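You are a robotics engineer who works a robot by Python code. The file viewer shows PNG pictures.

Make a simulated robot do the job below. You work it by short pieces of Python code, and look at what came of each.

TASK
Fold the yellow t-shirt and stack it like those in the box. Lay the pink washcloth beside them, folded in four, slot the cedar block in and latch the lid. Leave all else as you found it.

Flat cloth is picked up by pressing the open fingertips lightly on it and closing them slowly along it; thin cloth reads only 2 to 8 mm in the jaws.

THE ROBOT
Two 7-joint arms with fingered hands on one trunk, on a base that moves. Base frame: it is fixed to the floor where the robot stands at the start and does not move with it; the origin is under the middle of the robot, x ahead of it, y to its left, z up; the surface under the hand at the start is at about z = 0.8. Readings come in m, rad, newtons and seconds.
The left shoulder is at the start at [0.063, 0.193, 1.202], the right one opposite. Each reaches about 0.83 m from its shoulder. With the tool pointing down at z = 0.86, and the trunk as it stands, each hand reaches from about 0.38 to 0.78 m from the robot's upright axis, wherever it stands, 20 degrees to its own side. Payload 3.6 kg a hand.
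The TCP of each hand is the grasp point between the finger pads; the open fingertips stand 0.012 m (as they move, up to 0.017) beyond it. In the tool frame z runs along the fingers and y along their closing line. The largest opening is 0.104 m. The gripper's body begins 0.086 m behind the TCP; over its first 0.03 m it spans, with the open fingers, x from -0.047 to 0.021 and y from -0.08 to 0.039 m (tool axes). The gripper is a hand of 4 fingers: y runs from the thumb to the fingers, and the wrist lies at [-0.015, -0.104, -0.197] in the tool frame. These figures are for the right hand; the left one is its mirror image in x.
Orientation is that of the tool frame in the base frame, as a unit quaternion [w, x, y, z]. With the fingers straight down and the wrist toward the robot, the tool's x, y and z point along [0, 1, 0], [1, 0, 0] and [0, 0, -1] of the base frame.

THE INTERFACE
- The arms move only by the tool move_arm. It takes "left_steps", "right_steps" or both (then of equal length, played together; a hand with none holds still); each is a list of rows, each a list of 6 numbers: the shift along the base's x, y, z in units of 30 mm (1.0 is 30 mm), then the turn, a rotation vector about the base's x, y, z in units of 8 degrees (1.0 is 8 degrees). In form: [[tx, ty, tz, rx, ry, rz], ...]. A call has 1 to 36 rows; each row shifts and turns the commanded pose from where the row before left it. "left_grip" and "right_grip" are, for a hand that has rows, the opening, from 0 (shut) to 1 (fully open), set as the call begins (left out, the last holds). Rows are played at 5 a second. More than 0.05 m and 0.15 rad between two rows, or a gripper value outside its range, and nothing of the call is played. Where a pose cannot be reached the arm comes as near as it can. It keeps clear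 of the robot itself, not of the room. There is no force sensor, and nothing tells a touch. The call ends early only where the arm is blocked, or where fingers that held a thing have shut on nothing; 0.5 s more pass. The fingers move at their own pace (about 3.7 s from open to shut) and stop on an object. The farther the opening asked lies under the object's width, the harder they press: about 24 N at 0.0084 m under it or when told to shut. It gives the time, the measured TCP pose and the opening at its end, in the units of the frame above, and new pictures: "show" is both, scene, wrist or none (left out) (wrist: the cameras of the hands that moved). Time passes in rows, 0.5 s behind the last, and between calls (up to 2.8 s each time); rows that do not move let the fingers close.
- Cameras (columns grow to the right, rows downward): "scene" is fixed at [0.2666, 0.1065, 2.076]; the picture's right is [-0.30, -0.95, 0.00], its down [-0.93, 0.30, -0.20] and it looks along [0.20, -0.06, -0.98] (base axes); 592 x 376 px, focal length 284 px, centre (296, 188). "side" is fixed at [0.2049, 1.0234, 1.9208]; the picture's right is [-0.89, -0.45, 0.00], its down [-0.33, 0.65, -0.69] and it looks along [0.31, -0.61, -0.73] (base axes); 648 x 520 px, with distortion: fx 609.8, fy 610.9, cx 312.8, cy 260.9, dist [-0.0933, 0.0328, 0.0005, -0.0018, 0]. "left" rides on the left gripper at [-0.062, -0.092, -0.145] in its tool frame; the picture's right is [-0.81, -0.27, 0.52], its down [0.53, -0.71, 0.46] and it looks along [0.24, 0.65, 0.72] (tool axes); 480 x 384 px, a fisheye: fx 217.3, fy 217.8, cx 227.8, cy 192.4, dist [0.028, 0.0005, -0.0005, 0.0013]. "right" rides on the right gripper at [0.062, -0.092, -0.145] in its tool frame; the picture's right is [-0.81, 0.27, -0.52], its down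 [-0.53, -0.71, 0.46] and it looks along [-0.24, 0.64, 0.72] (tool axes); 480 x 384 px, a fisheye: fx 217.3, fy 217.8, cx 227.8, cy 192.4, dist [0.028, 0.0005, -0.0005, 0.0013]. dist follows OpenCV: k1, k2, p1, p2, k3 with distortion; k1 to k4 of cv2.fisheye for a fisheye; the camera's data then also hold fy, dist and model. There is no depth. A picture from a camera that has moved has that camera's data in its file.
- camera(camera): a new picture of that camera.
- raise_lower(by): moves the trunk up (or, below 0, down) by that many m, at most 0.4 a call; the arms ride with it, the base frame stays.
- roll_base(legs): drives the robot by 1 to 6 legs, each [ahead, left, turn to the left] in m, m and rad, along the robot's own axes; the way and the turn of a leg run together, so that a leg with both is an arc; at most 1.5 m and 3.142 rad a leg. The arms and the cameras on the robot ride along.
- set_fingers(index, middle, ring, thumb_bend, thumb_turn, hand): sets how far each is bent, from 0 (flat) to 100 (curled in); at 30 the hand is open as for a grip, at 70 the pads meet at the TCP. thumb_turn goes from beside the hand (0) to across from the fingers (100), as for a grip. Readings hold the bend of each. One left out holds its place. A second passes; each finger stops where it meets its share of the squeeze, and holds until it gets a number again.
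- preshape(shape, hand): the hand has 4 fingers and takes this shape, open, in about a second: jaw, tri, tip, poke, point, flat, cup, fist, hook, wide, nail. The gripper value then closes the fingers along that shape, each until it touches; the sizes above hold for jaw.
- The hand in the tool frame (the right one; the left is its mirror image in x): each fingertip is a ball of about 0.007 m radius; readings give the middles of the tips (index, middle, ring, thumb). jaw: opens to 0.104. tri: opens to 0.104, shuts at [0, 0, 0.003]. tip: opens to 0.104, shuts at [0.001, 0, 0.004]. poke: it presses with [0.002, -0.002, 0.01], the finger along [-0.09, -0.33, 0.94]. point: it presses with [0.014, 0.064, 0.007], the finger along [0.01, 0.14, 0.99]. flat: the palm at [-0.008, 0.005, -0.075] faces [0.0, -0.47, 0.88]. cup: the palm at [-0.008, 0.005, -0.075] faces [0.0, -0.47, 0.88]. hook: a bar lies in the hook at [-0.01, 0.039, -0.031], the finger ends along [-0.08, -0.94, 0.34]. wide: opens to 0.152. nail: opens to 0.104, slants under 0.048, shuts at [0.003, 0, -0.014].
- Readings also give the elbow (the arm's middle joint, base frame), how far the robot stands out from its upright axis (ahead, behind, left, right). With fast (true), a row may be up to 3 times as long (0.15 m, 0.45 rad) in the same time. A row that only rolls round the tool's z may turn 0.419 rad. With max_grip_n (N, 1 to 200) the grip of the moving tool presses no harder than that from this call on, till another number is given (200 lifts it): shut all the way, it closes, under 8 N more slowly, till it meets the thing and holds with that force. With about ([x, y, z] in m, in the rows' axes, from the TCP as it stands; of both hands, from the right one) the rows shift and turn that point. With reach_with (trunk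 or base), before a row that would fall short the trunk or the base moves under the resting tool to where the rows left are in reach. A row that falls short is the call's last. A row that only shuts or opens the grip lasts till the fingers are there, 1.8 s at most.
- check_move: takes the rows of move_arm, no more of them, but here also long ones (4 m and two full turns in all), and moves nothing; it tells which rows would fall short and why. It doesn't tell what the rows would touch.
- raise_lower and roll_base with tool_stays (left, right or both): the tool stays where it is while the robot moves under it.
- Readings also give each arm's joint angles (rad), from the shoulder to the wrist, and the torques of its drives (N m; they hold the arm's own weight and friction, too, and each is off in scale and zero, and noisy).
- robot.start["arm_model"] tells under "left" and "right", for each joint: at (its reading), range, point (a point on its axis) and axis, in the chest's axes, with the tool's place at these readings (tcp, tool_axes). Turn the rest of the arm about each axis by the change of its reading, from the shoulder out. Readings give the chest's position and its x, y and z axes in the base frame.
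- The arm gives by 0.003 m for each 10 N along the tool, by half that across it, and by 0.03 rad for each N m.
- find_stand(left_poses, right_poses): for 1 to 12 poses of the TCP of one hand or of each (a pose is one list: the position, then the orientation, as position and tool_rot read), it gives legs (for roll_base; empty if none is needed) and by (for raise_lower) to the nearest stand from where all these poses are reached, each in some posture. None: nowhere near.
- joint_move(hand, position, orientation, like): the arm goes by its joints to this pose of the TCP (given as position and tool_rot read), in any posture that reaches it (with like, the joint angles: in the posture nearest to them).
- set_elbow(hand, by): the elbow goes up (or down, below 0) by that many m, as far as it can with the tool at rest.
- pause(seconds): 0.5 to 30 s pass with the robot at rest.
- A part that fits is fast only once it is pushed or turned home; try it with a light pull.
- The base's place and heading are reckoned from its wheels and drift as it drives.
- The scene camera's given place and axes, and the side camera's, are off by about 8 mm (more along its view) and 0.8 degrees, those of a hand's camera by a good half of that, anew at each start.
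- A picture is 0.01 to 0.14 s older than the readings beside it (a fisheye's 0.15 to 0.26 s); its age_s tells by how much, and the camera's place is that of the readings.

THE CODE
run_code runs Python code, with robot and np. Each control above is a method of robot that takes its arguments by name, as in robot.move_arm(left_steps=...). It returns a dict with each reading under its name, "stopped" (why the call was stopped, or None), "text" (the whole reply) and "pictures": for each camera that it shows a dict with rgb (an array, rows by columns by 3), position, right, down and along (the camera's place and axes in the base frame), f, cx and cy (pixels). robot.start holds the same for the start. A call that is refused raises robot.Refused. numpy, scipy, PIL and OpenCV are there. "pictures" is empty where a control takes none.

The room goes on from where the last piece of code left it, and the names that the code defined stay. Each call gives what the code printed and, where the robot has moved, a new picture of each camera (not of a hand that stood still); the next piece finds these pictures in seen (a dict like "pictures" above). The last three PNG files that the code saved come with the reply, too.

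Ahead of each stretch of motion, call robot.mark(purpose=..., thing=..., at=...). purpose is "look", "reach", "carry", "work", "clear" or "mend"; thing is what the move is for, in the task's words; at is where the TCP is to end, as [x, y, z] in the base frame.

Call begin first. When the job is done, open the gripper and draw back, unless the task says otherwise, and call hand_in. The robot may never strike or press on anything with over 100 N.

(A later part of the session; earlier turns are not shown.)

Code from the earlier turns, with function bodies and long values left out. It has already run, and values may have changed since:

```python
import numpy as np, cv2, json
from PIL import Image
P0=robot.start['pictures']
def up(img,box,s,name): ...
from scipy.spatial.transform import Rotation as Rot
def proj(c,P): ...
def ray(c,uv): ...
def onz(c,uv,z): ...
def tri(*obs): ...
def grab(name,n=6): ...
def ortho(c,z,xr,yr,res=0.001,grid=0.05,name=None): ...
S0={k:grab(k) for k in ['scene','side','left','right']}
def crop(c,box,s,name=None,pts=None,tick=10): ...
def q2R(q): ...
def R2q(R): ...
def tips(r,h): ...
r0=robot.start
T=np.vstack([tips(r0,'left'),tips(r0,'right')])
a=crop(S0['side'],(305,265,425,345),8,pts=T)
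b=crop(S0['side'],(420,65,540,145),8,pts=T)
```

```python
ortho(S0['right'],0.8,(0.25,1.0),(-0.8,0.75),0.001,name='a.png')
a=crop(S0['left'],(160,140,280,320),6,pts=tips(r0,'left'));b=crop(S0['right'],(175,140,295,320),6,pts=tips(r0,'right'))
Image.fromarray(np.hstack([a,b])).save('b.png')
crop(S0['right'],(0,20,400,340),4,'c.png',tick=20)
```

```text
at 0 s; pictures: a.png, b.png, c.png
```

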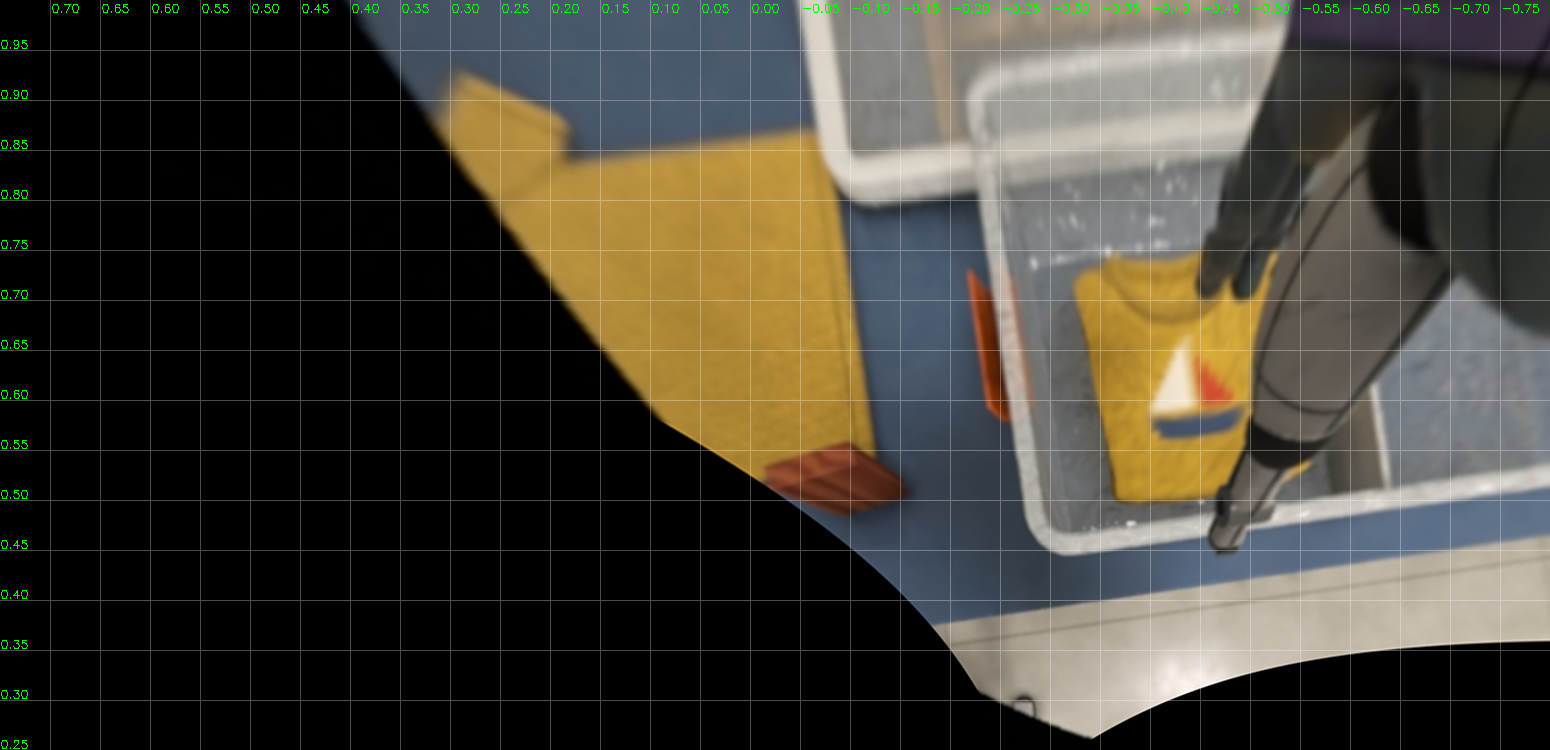

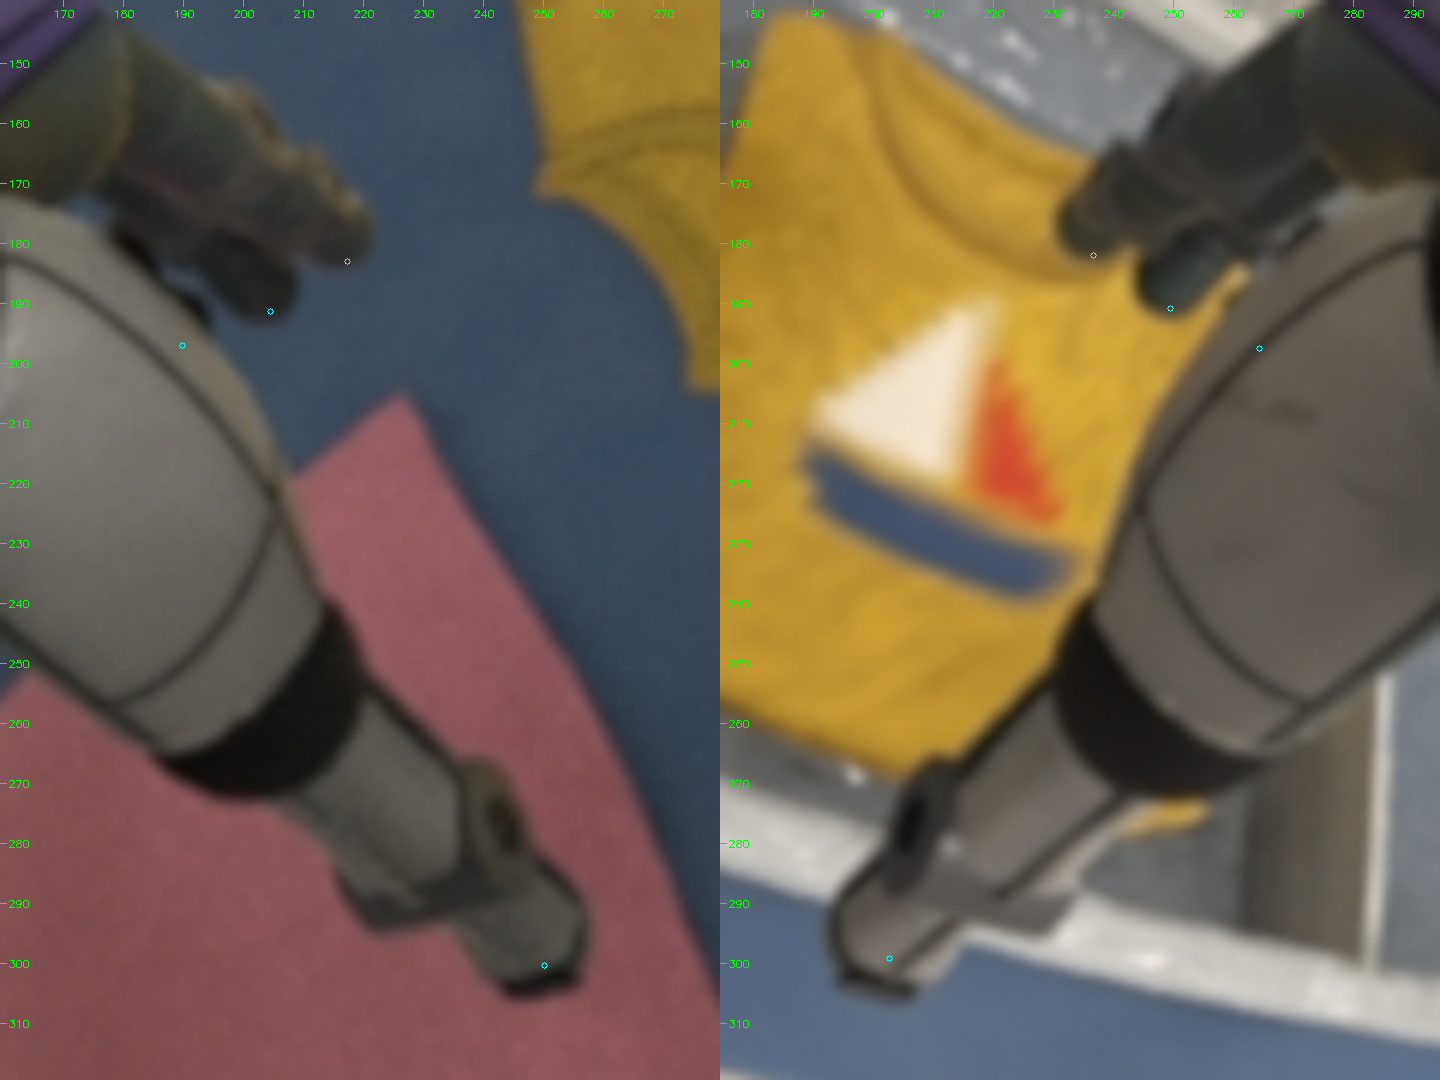

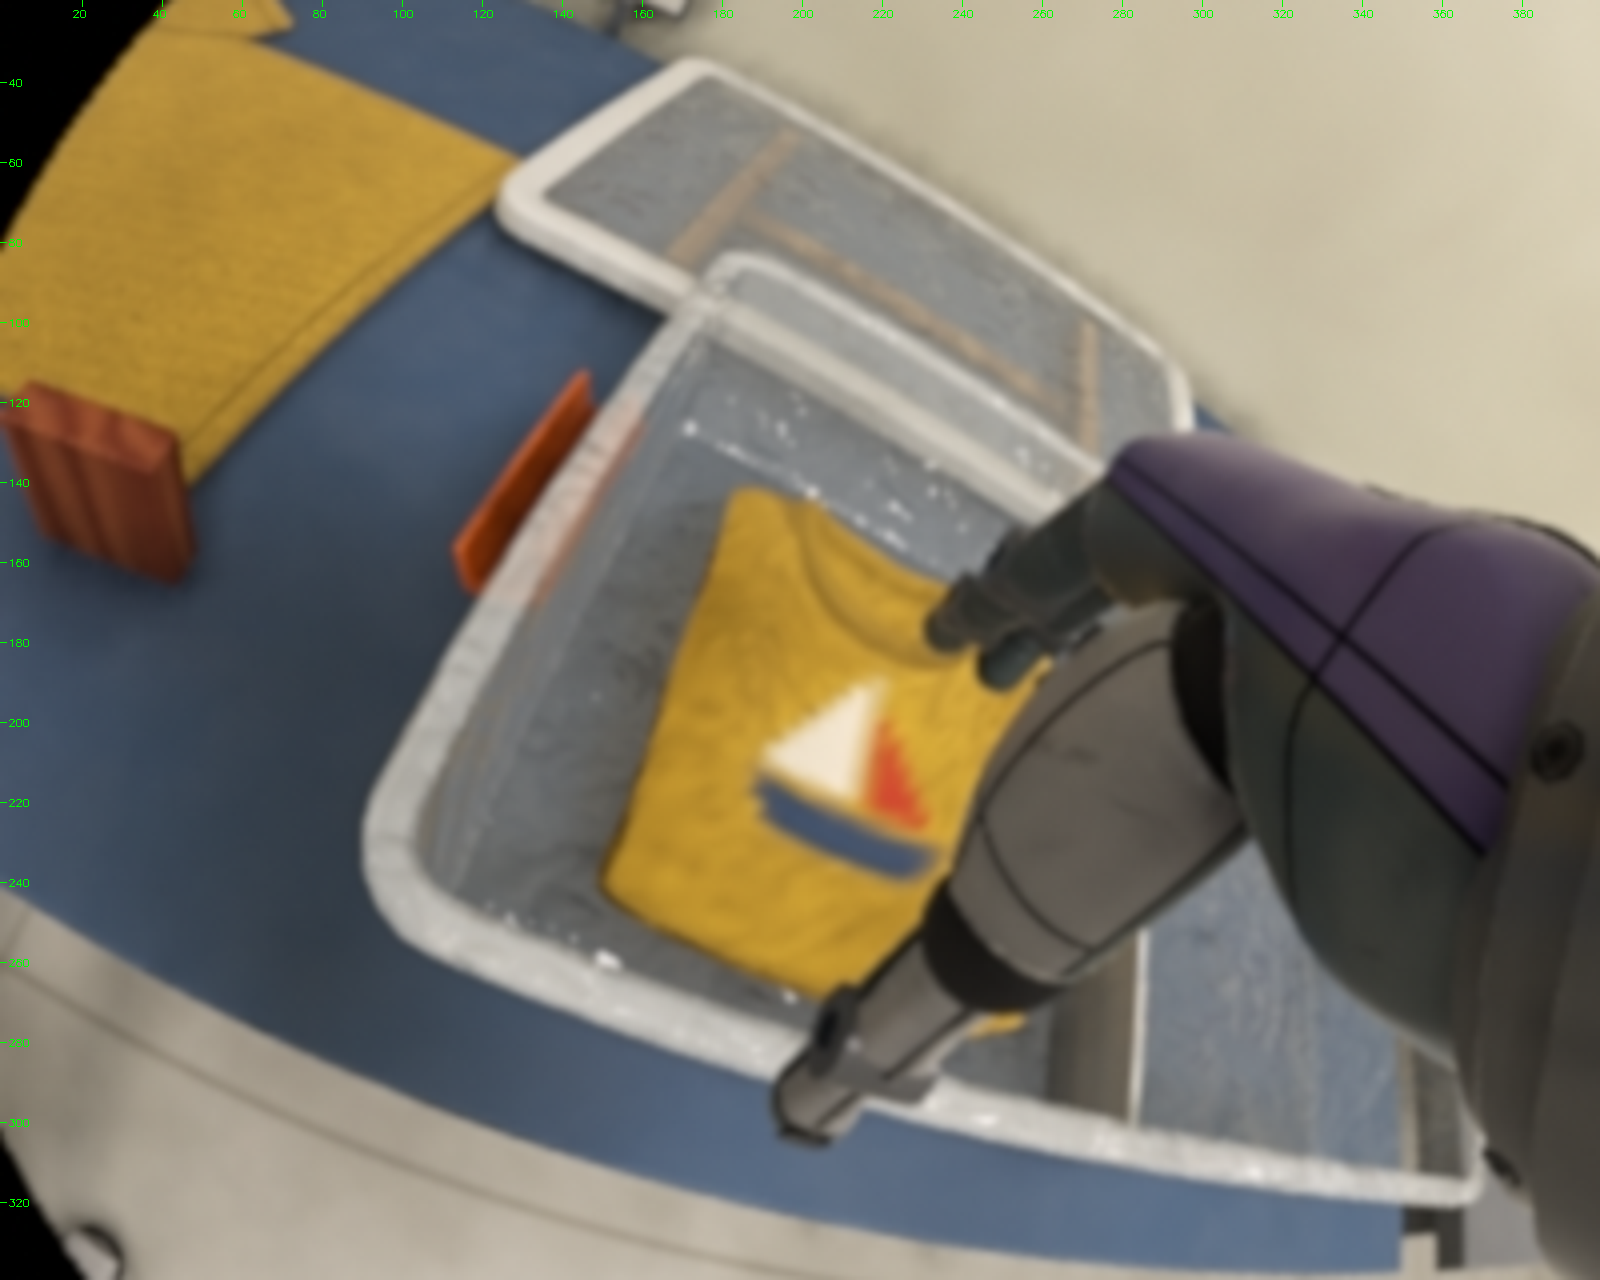

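```python
from scipy.optimize import least_squares
def o2px(c,col,row): return proj(c,np.array([1.0-row*0.001,0.75-col*0.001,0.8]))
F={'scene':dict(fst=(479,90),fsb=(580,130),fap=(573,173),fh=(830,132),nh=(883,461),nsb=(643,540),nst=(560,611),sail=(500,355),wfr=(324,364),wnr=(364,670),wfl=(19,411),nap=(625,503),b_sail=(1195,354),b_nl=(1133,499),b_sl=(1164,424)),
'side':dict(fst=(491,99),fsb=(591,140),fap=(581,183),fh=(839,147),nh=(888,475),nst=(565,617),sail=(505,361),wfr=(332,368),wnr=(367,673),wfl=(30,408),b_sail=(1232,369),b_sl=(1199,439)),
'left':dict(fst=(495,75),fsb=(593,119),fap=(584,165),fh=(850,126),nh=(893,462),nsb=(649,537),nst=(565,606),sail=(508,346),wfr=(331,352),wnr=(365,661),wfl=(24,390),nap=(627,501)),
'right':dict(fsb=(572,122),fap=(564,163),fst=(460,70),b_sail=(1188,334),b_nl=(1116,501),b_sl=(1150,415))}
OBS=[] # (camname, cam, key, uv, sigma)
for k,d in F.items():
    for n,(a,b) in d.items(): OBS.append((k,S0[k],n,o2px(S0[k],a,b),0.6))
TL=tips(r0,'left');TR=tips(r0,'right')
KN={'Li':TL[0],'Lm':TL[1],'Lr':TL[2],'Lt':TL[3],'Ri':TR[0],'Rm':TR[1],'Rr':TR[2],'Rt':TR[3]}
OBS+=[('left',S0['left'],'Li',(215.5,178.5),3),('left',S0['left'],'Lm',(202.5,187),3),('left',S0['left'],'Lt',(248,297),3),
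('right',S0['right'],'Ri',(236,177),3),('right',S0['right'],'Rm',(249.5,186),3),('right',S0['right'],'Rt',(202,295.5),3),
('side',S0['side'],'Lr',(323.5,317.5),1),('side',S0['side'],'Lm',(328,313),1),('side',S0['side'],'Lt',(388.5,330.5),1),('side',S0['side'],'Rt',(481.5,134),1),('side',S0['side'],'Ri',(438.7,124),1),
('scene',S0['scene'],'Ri',(393.3,141.5),1),('scene',S0['scene'],'Li',(213.8,203.8),1)]
PLANE=set(n for n in F['scene'] if not n.startswith('b_'))
def corr(c,p):
    M=np.stack([c['right'],c['down'],c['along']],1)
    M2=M@Rot.from_rotvec(p[3:]).as_matrix()
    d=dict(c);d['position']=c['position']+M@p[:3];d['right'],d['down'],d['along']=M2.T;return d
CN=['scene','side','left','right']
def BA(OBS,KN,PLANE,extra=None):
    names=sorted(set(o[2] for o in OBS if o[2] not in KN))
    x0=[0]*24+[0.8]
    for n in names:
        o=[o for o in OBS if o[2]==n]
        x0+=list(onz(o[0][1],o[0][3],0.8) if n in PLANE or len(o)<2 else tri(*[(a[1],a[3]) for a in o])[0])
    def res(x):
        r=[];C={k:x[6*i:6*i+6] for i,k in enumerate(CN)};P=dict(KN);P.update({n:x[25+3*i:28+3*i] for i,n in enumerate(names)})
        for k,c,n,uv,s in OBS: r+=list((proj(corr(c,C[k]),P[n])-np.array(uv))/s)
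        for k in CN:
            g=1 if k in('scene','side') else 0.55
            r+=list(C[k]/(g*np.array([.005,.005,.008,.008,.008,.008])))
        for n in names:
            if n in PLANE: r.append((P[n][2]-x[24]-0.002)/0.001)
        if extra: r+=extra(x,P)
        return np.array(r)
    s=least_squares(res,np.array(x0),loss='soft_l1',f_scale=2)
    x=s.x;cov=np.linalg.inv(s.jac.T@s.jac)
    print('cost',s.cost,'table',x[24],np.sqrt(cov[24,24]))
    return {k:x[6*i:6*i+6] for i,k in enumerate(CN)},{n:x[25+3*i:28+3*i] for i,n in enumerate(names)},x[24]
CAL,PT,ZT=BA(OBS,KN,PLANE)
np.set_printoptions(precision=4,suppress=True,linewidth=160)
for k in CAL: print(k,CAL[k])
for k in PT: print(k,PT[k])
```

```text
cost 16.56682497568643 table 0.8026156942373385 0.0020758007663919283
scene [ 0.001   0.0029  0.0102 -0.0003  0.002   0.0166]
side [ 0.     -0.0004  0.0057  0.0022 -0.0031  0.0021]
left [ 0.0015  0.0025 -0.0016 -0.0069  0.0011 -0.0014]
right [-0.0001  0.0035  0.0017 -0.0034 -0.0005 -0.0016]
b_nl [ 0.4823 -0.3662  0.8377]
b_sail [ 0.6217 -0.4269  0.8433]
b_sl [ 0.5541 -0.3951  0.8422]
fap [0.8214 0.1691 0.8041]
fh [ 0.857  -0.0876  0.8047]
fsb [0.8631 0.1609 0.8046]
fst [0.9047 0.259  0.8052]
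nap [0.4923 0.1255 0.8044]
nh [ 0.5307 -0.1343  0.8048]
nsb [0.4567 0.1044 0.8046]
nst [0.3886 0.1867 0.8047]
sail [0.6434 0.2443 0.8043]
wfl [0.5966 0.7181 0.8048]
wfr [0.6365 0.4175 0.8046]
wnr [0.3334 0.3833 0.8045]
at 0 s; pictures: none, as the robot has not moved
```

```python
TH=np.radians(8.2);RW=Rot.from_rotvec([0,0,TH])
def W(p): return RW.inv().apply(np.array(p,float))   # base -> work
def B(p): return RW.apply(np.array(p,float))
def camW(c,name):
    d=corr(c,CAL[name])
    for k in ['position','right','down','along']: d[k]=W(d[k])
    return d
def look(name,n=5): return camW(grab(name,n),name)
C0={k:camW(S0[k],k) for k in S0}
for k in PT: print(k,W(PT[k]))
ortho(C0['scene'],0.804,(0.28,1.2),(-1.0,0.7),0.001,name='a.png')
a=ortho(C0['scene'],0.842,(0.33,0.8),(-0.72,-0.32),0.0008);b=ortho(C0['side'],0.842,(0.33,0.8),(-0.72,-0.32),0.0008);c=ortho(C0['right'],0.842,(0.33,0.8),(-0.72,-0.32),0.0008)
Image.fromarray(np.hstack([a,b,c])).save('b.png')
a=ortho(C0['scene'],0.92,(0.3,0.8),(-0.98,-0.28),0.001);b=ortho(C0['side'],0.92,(0.3,0.8),(-0.98,-0.28),0.001);c=ortho(C0['right'],0.92,(0.3,0.8),(-0.98,-0.28),0.001)
Image.fromarray(np.vstack([np.hstack([a,b]),np.hstack([c,c*0])])).save('c.png')
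```

```text
b_nl [ 0.4251 -0.4312  0.8377]
b_sail [ 0.5545 -0.5112  0.8433]
b_sl [ 0.4921 -0.4701  0.8422]
fap [0.8371 0.0502 0.8041]
fh [ 0.8358 -0.2089  0.8047]
fsb [0.8773 0.0361 0.8046]
fst [0.9324 0.1273 0.8052]
nap [0.5052 0.054  0.8044]
nh [ 0.5062 -0.2087  0.8048]
nsb [0.4669 0.0382 0.8046]
nst [0.4113 0.1294 0.8047]
sail [0.6717 0.15   0.8043]
wfl [0.693  0.6257 0.8048]
wfr [0.6895 0.3224 0.8046]
wnr [0.3846 0.3318 0.8045]
at 0 s; pictures: a.png, b.png, c.png
```

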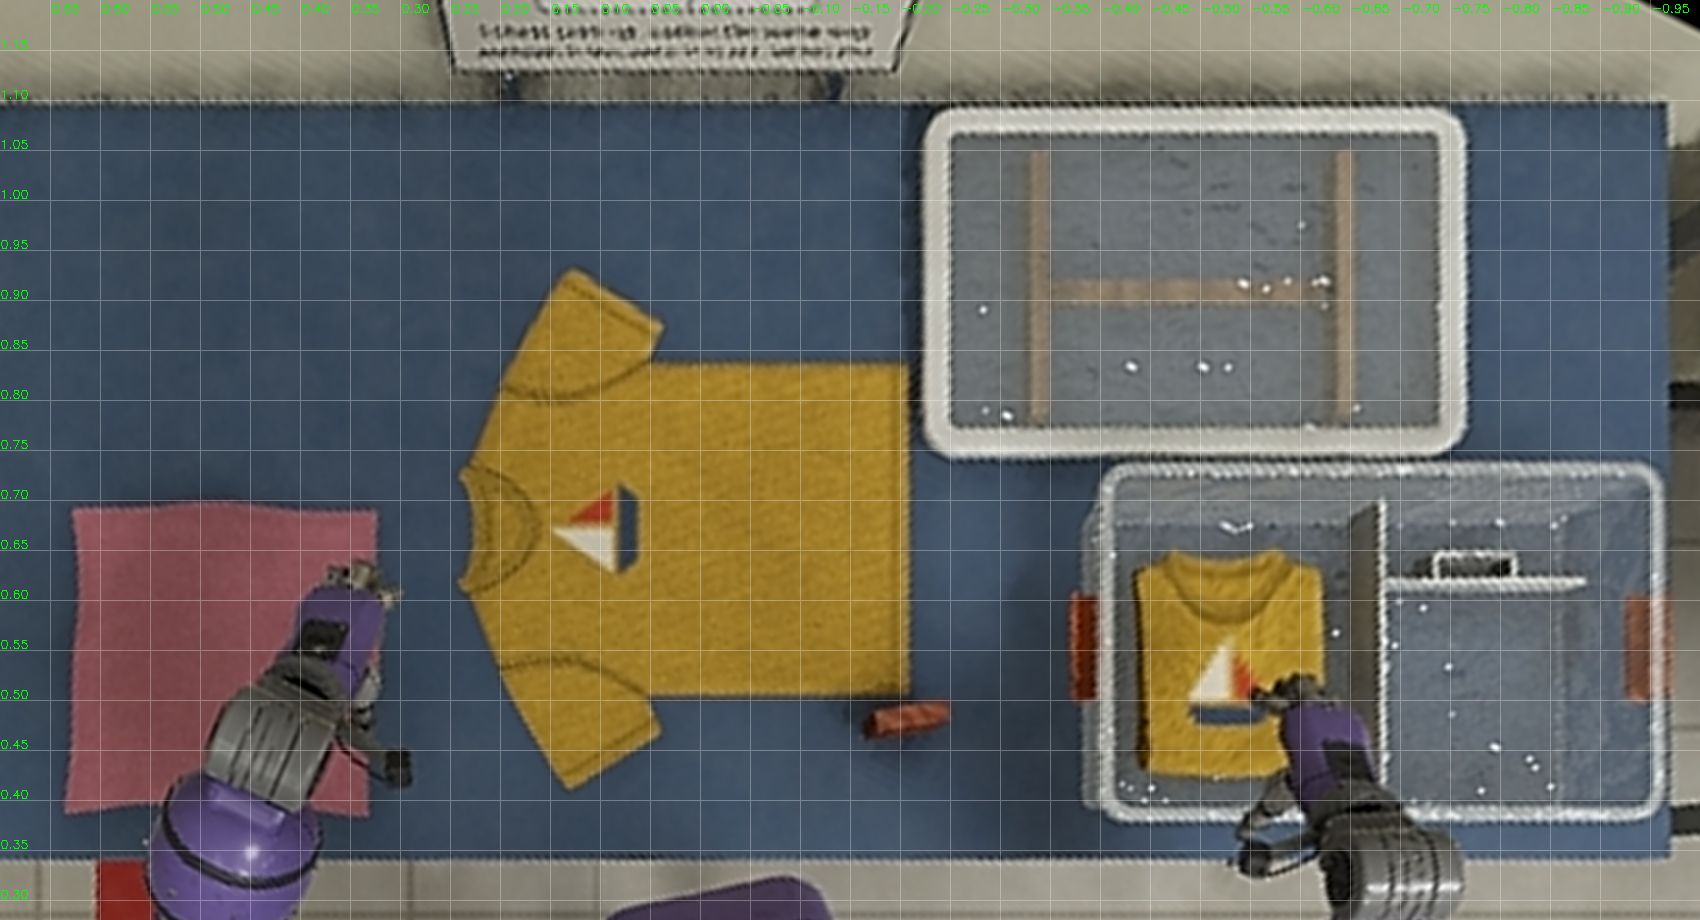

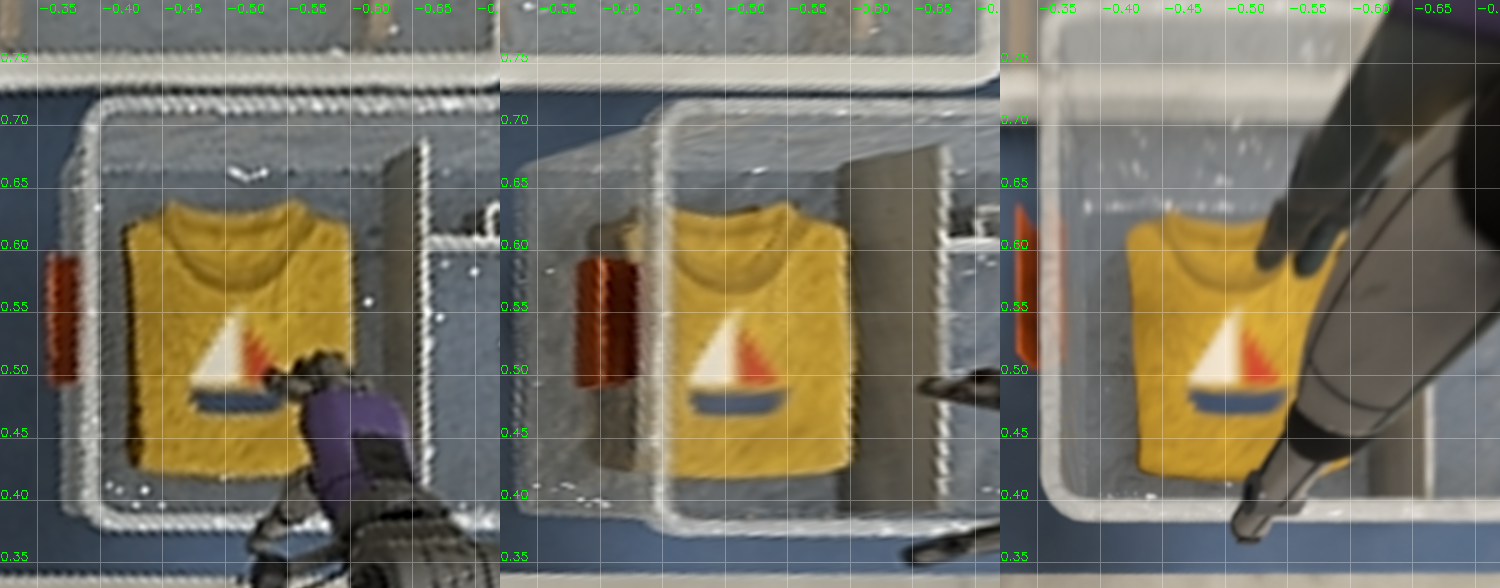

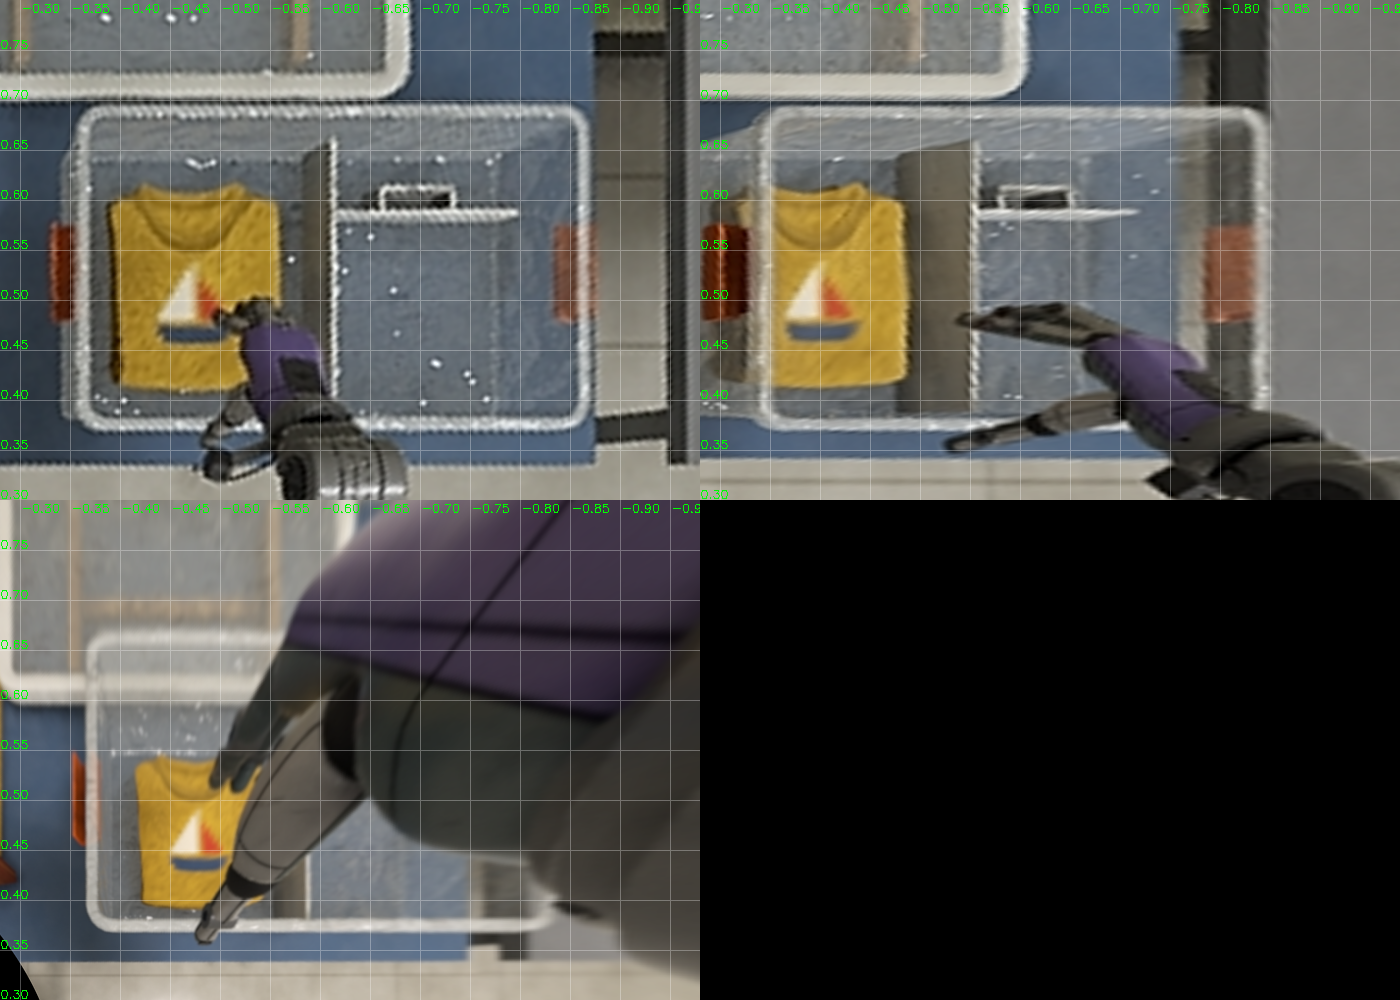

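```python
R0=q2R([0,np.sqrt(.5),np.sqrt(.5),0])
DR=np.zeros(3)  # drift: told(work) = Rz(dth)*true + (dx,dy)
def toB(p):
    p=Rot.from_rotvec([0,0,DR[2]]).apply(np.array(p,float))+np.array([DR[0],DR[1],0]);return B(p)
def toW(p): return Rot.from_rotvec([0,0,-DR[2]]).apply(W(p)-np.array([DR[0],DR[1],0]))
def RB(): return Rot.from_rotvec([0,0,TH+DR[2]])
def ori(yaw=0,pitch=0,roll=0): return Rot.from_euler('ZYX',[yaw,pitch,roll],degrees=True)*R0
def camW(c,name):
    d=corr(c,CAL[name])
    if name in('left','right'):
        d['position']=toW(d['position'])
        for k in ['right','down','along']: d[k]=RB().inv().apply(d[k])
    else:
        for k in ['position','right','down','along']: d[k]=W(d[k])
    return d
last=robot.start
CMD={}
def sync(r=None):
    r=r or last
    for h in('left','right'): CMD[h]=(np.array(r[h+'_position']),q2R(r[h+'_tool_rot']))
sync()
def pose(h,r=None):
    r=r or last;return toW(r[h+'_position']),RB().inv()*q2R(r[h+'_tool_rot'])
def cmdW(h): return toW(CMD[h][0]),RB().inv()*CMD[h][1]
def tipsW(h,r=None): return toW(tips(r or last,h))
def rep(r=None,hands=('left','right')):
    r=r or last
    print('t',r['clock'],'stopped:',r['stopped'],'base',r['robot x, y, heading'],'chest',r['chest position'])
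    for h in hands:
        p,R=pose(h,r);pc,Rc=cmdW(h)
        print(h,p,'ypr',(R*R0.inv()).as_euler('ZYX',degrees=True).round(1),'err mm',((p-pc)*1000).round(1),'w',r[h+'_gripper_width'],'elbow',toW(r[h+'_elbow']).round(3))
        print('    tipz',tipsW(h,r)[:,2],'bend',r[h+'_bend'],'tq',r[h+'_joint torques'])
def rows_of(h,path):
    p,R=CMD[h];out=[]
    for pw,Rw in path:
        p2=toB(pw);R2=RB()*Rw
        out.append(list((p2-p)/0.03)+list(np.degrees((R2*R.inv()).as_rotvec())/8));p,R=p2,R2
    return [[float(a) for a in r] for r in out],(p,R)
def check(L=None,R=None):
    kw={}
    if L: kw['left_steps']=rows_of('left',L)[0]
    if R: kw['right_steps']=rows_of('right',R)[0]
    return robot.check_move(**kw)['text']
def play(L=None,R=None,lg=None,rg=None,**kw):
    global last
    ends={}
    for h,path,g in(('left',L,lg),('right',R,rg)):
        if path:
            kw[h+'_steps'],ends[h]=rows_of(h,path)
            if g is not None: kw[h+'_grip']=float(g)
    last=robot.move_arm(**kw);CMD.update(ends)
    if last['stopped']: print('STOPPED',last['stopped']);print(last['text'][:600]);sync()
    return last
from scipy.interpolate import PchipInterpolator
def path(h,way,n,ease=True,start=None,w=None):
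    # smooth path through way points [(p,R),...] in n rows
    p0,Rs=start or cmdW(h);ps=np.array([p0]+[np.array(a,float) for a,b in way]);Rr=[Rs]+[b for a,b in way]
    rv=[np.zeros(3)]+[(r*Rs.inv()).as_rotvec() for r in Rr[1:]];rv=np.array(rv)
    d=np.array(w,float) if w is not None else np.maximum(np.linalg.norm(np.diff(ps,axis=0),axis=1),np.linalg.norm(np.diff(rv,axis=0),axis=1)/3)+1e-6
    s=np.r_[0,np.cumsum(d)]/d.sum();f=PchipInterpolator(s,np.hstack([ps,rv]))
    t=np.arange(1,n+1)/n
    if ease: t=0.35*t+0.65*(t*t*(3-2*t))
    return [(v[:3],Rot.from_rotvec(v[3:])*Rs) for v in f(t)]
def mark(purpose,thing,at): robot.mark(purpose=purpose,thing=thing,at=[float(a) for a in toB(at)])
def baseW():
    x,y,t=last['robot x, y, heading'];p=toW([x,y,0]);return p[0],p[1],t-TH-DR[2]
def leg_to(X,Y,deg,frm=None):
    x,y,t=frm or baseW();dth=np.radians(deg)-t
    d=Rot.from_rotvec([0,0,-(t+dth/2)]).apply([X-x,Y-y,0]);k=1/np.sinc(dth/2/np.pi)
    return [float(d[0]*k),float(d[1]*k),float(dth)]
def drive(legs,**kw):
    global last
    last=robot.roll_base(legs=legs,**kw);sync();print('stopped',last['stopped'],'baseW',np.array(baseW()));return last
def pz(p,R): return [float(a) for a in toB(p)]+R2q(RB()*R)
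print(robot.find_stand(left_poses=[pz([.759,.195,.812],ori()),pz([.583,.195,.812],ori()),pz([.74,.195,.98],ori())],right_poses=[pz([.759,-.17,.812],ori()),pz([.583,-.17,.812],ori()),pz([.74,-.17,.98],ori())])['text'])
print(leg_to(0.09,0.01,0))
a=ortho(C0['scene'],0.84,(0.65,0.9),(-0.35,-0.1),0.0005);b=ortho(C0['side'],0.84,(0.65,0.9),(-0.35,-0.1),0.0005);c=ortho(C0['right'],0.84,(0.65,0.9),(-0.35,-0.1),0.0005)
Image.fromarray(np.hstack([a,b,c])).save('b.png')
mark('reach','yellow t-shirt',[.759,.195,.86])
drive([leg_to(0.09,0.01,0)]);rep()
```

```text
legs: [[0.15, 0.0, 0.0]]
by: -0.1
[0.08972941745086567, 0.016090492034248883, 0.141116998663535]
stopped None baseW [ 0.0933  0.0105 -0.0021]
t 1.7 stopped: None base [0.0908, 0.0237, 0.141] chest [0.1325, 0.0284, 1.2103]
left [0.5432 0.3568 1.0134] ypr [-0.3  0.  -0.2] err mm [0. 0. 0.] w 0.1037 elbow [0.228 0.453 1.029]
    tipz [1.0103 1.0097 1.0136 1.0118] bend [30.0, 30.0, 30.0, 30.0, 97.0] tq [7.81, 9.56, 4.64, 1.81, -0.44, 0.74, 0.01]
right [ 0.5678 -0.4005  0.9709] ypr [-0.3  0.   0. ] err mm [0. 0. 0.] w 0.1037 elbow [ 0.204 -0.45   1.045]
    tipz [0.9678 0.9665 0.971  0.9686] bend [30.0, 30.0, 30.0, 30.0, 97.0] tq [8.39, 11.02, 6.31, 2.83, -0.13, 0.71, 0.01]
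at 2 s; pictures: scene, right, left, side, b.png
```

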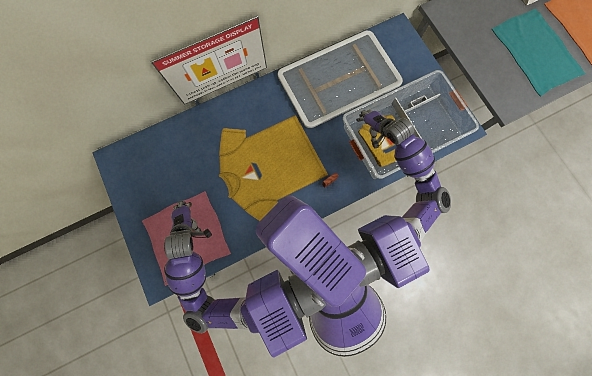

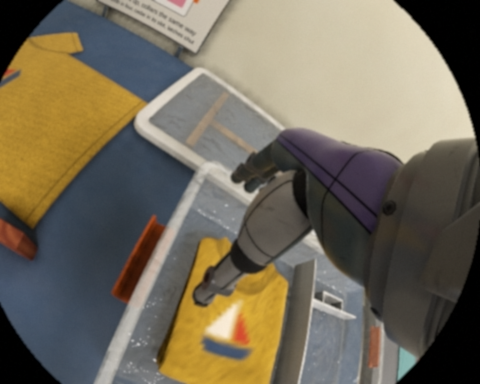

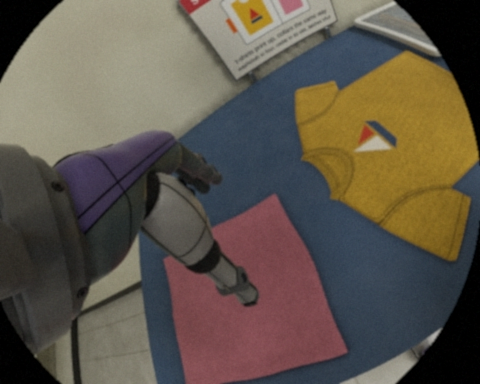

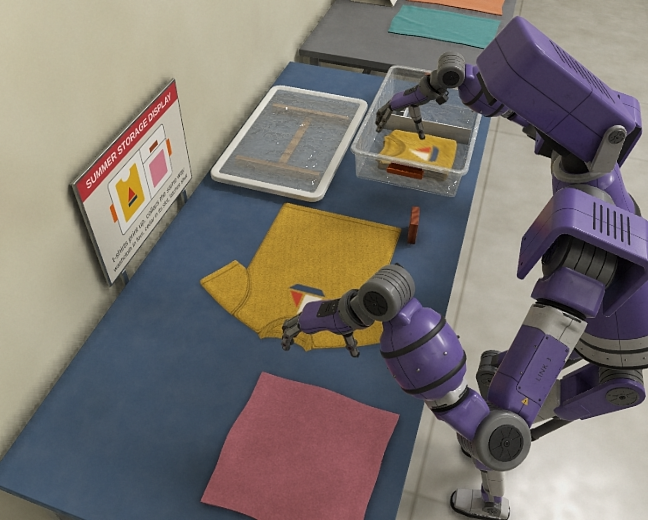

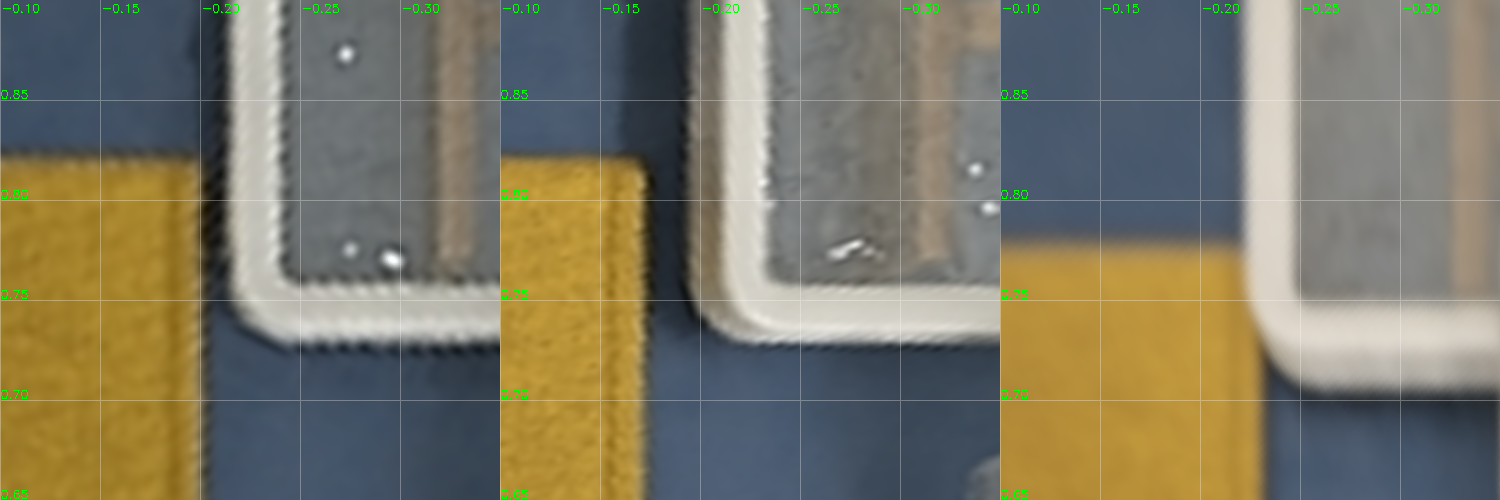

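```python
S1={k:grab(k) for k in ['scene','side','left','right']}
for pit in (0,-8):
    L=[([.759,.195,.90],ori(0,pit)),([.759,.195,.812],ori(0,pit)),([.6,.195,.98],ori(0,pit)),([.583,.195,.812],ori(0,pit)),([.74,.195,.98],ori(0,pit))]
    R=[([p[0],-.17,p[2]],r) for p,r in L]
    print(check(L,R))
a=ortho(camW(S1['left'],'left'),0.804,(0.35,1.0),(-0.3,0.65),0.001);b=ortho(camW(S1['right'],'right'),0.804,(0.35,1.0),(-0.5,0.2),0.001)
Image.fromarray(np.hstack([a,b])).save('b.png')
crop(S1['right'],(60,130,260,384),5,'c.png')
```

```text
every row is in reach
left fingertips at the last pose, as now bent (base frame): [[0.763, 0.301, 0.977], [0.762, 0.318, 0.976], [0.76, 0.334, 0.98], [0.646, 0.29, 0.978]]
right fingertips at the last pose, as now bent (base frame): [[0.814, -0.048, 0.977], [0.817, -0.065, 0.976], [0.819, -0.082, 0.98], [0.699, -0.071, 0.978]]
every row is in reach
left fingertips at the last pose, as now bent (base frame): [[0.763, 0.301, 0.985], [0.762, 0.318, 0.984], [0.76, 0.334, 0.988], [0.647, 0.29, 0.97]]
right fingertips at the last pose, as now bent (base frame): [[0.813, -0.048, 0.985], [0.817, -0.065, 0.984], [0.819, -0.082, 0.988], [0.699, -0.071, 0.97]]
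at 2 s; pictures: scene, side, b.png, c.png
```

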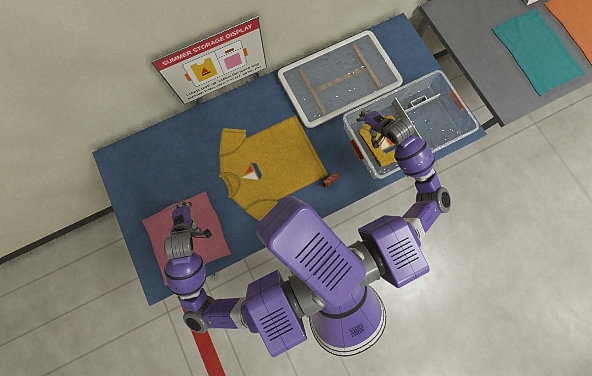

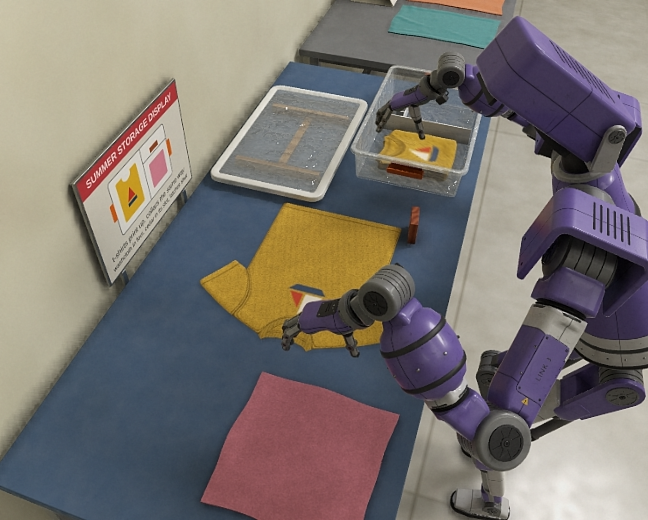

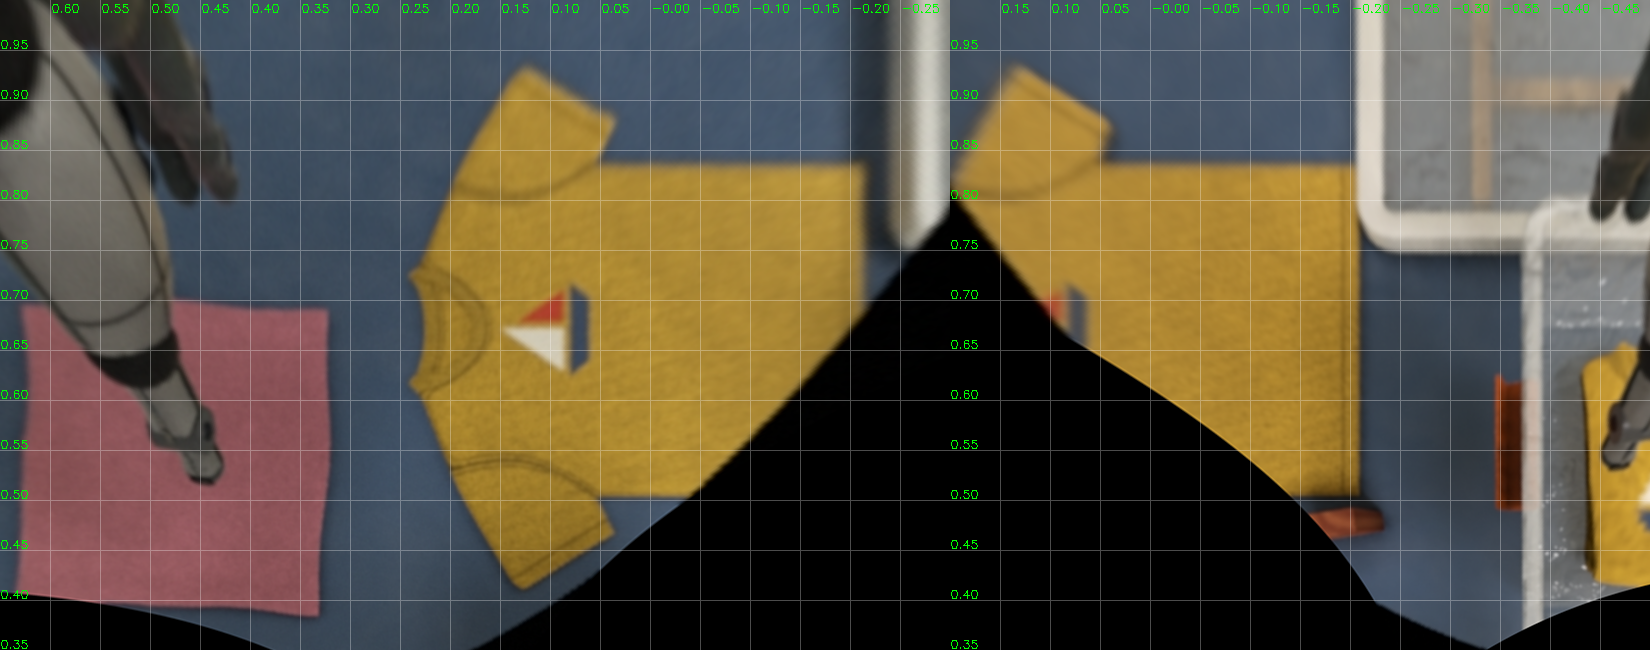

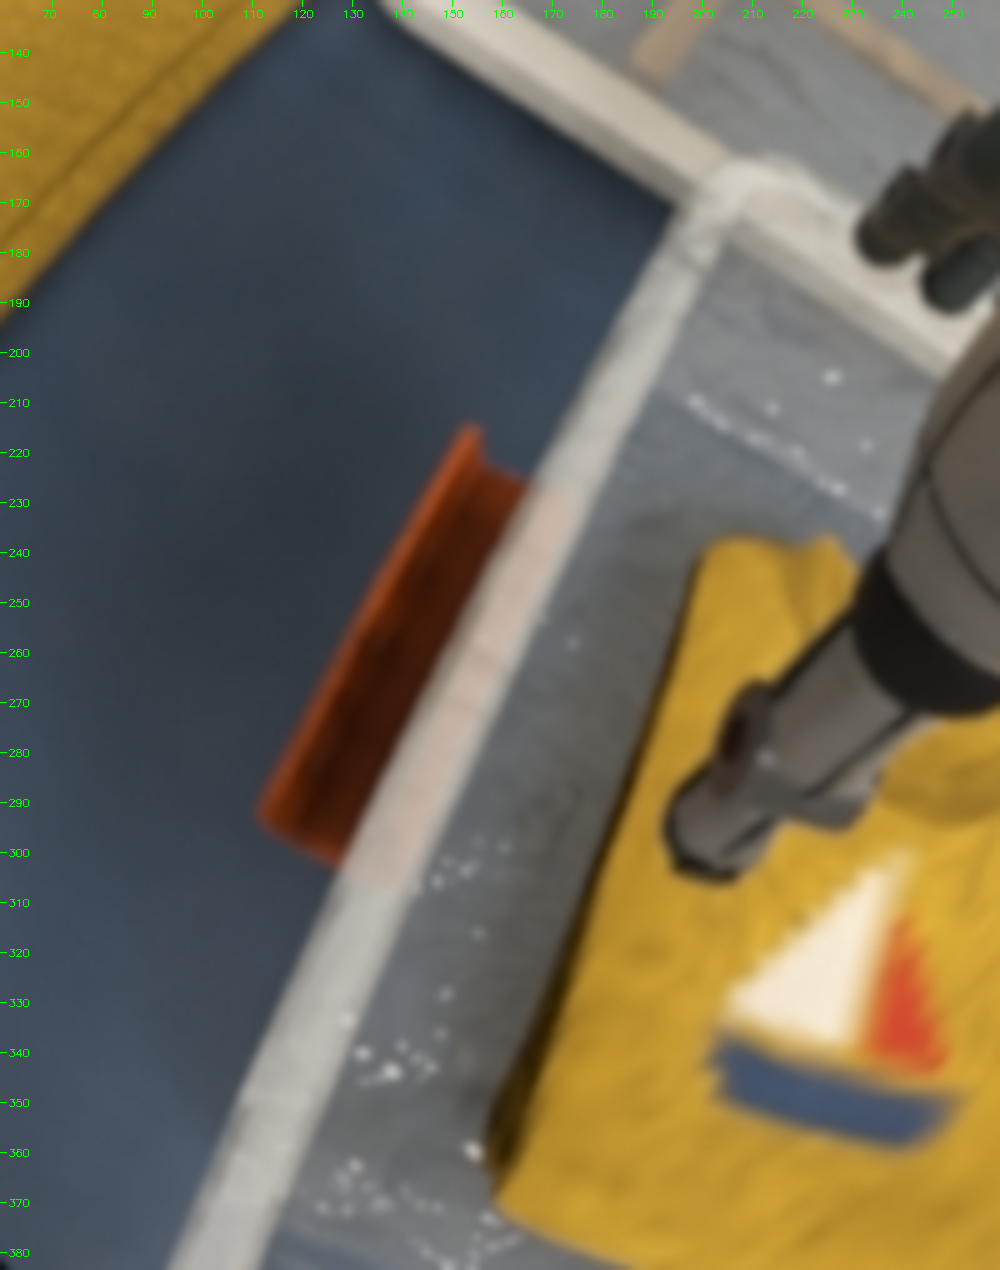

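```python
XF=0.759;YL=0.183;YR=-0.168
L=path('left',[([.70,.23,.94],ori()),([XF,YL,.835],ori())],14)
R=path('right',[([.68,-.22,.965],ori()),([.745,-.17,.91],ori()),([XF,YR,.835],ori())],14)
mark('reach','yellow t-shirt',[XF,YL,.812])
play(L,R,lg=0.5,rg=0.5);rep()
print(last['left_fingertips'],last['right_fingertips'])
print(last['trunk travel left (down, up)'])
S2={k:grab(k) for k in ['side','left','right']}
a=ortho(camW(S2['left'],'left'),0.804,(0.55,1.0),(-0.25,0.3),0.0007);b=ortho(camW(S2['right'],'right'),0.804,(0.55,1.0),(-0.3,0.25),0.0007)
Image.fromarray(np.hstack([a,b])).save('b.png')
```

```text
t 5.3 stopped: None base [0.0911, 0.0238, 0.141] chest [0.1332, 0.0286, 1.2103]
left [0.7593 0.1834 0.8349] ypr [ 0.2  0.  -0.2] err mm [ 0.3  0.4 -0.1] w 0.0511 elbow [0.38  0.284 1.   ]
    tipz [0.8312 0.8316 0.8347 0.8315] bend [50.0, 50.0, 50.0, 51.0, 100.0] tq [15.31, 1.15, 2.81, 5.02, -0.5, 0.64, 0.05]
right [ 0.7596 -0.1669  0.8345] ypr [0.2 0.  0. ] err mm [ 0.6  1.1 -0.5] w 0.0511 elbow [ 0.38  -0.27   1.005]
    tipz [0.8302 0.8305 0.8349 0.8318] bend [50.0, 50.0, 50.0, 50.0, 100.0] tq [16.27, 2.06, 3.82, 4.67, -0.2, 0.73, -0.01]
[[-0.0051, 0.0324, 0.0037], [0.0114, 0.0335, 0.0033], [0.0267, 0.0331, 0.0001], [0.0003, -0.034, 0.0034]] [[0.0059, 0.0332, 0.0043], [-0.0113, 0.0331, 0.004], [-0.0274, 0.0345, -0.0004], [-0.0005, -0.0333, 0.0027]]
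[-0.433, 0.103]
at 5 s; pictures: scene, right, left, side, b.png
```

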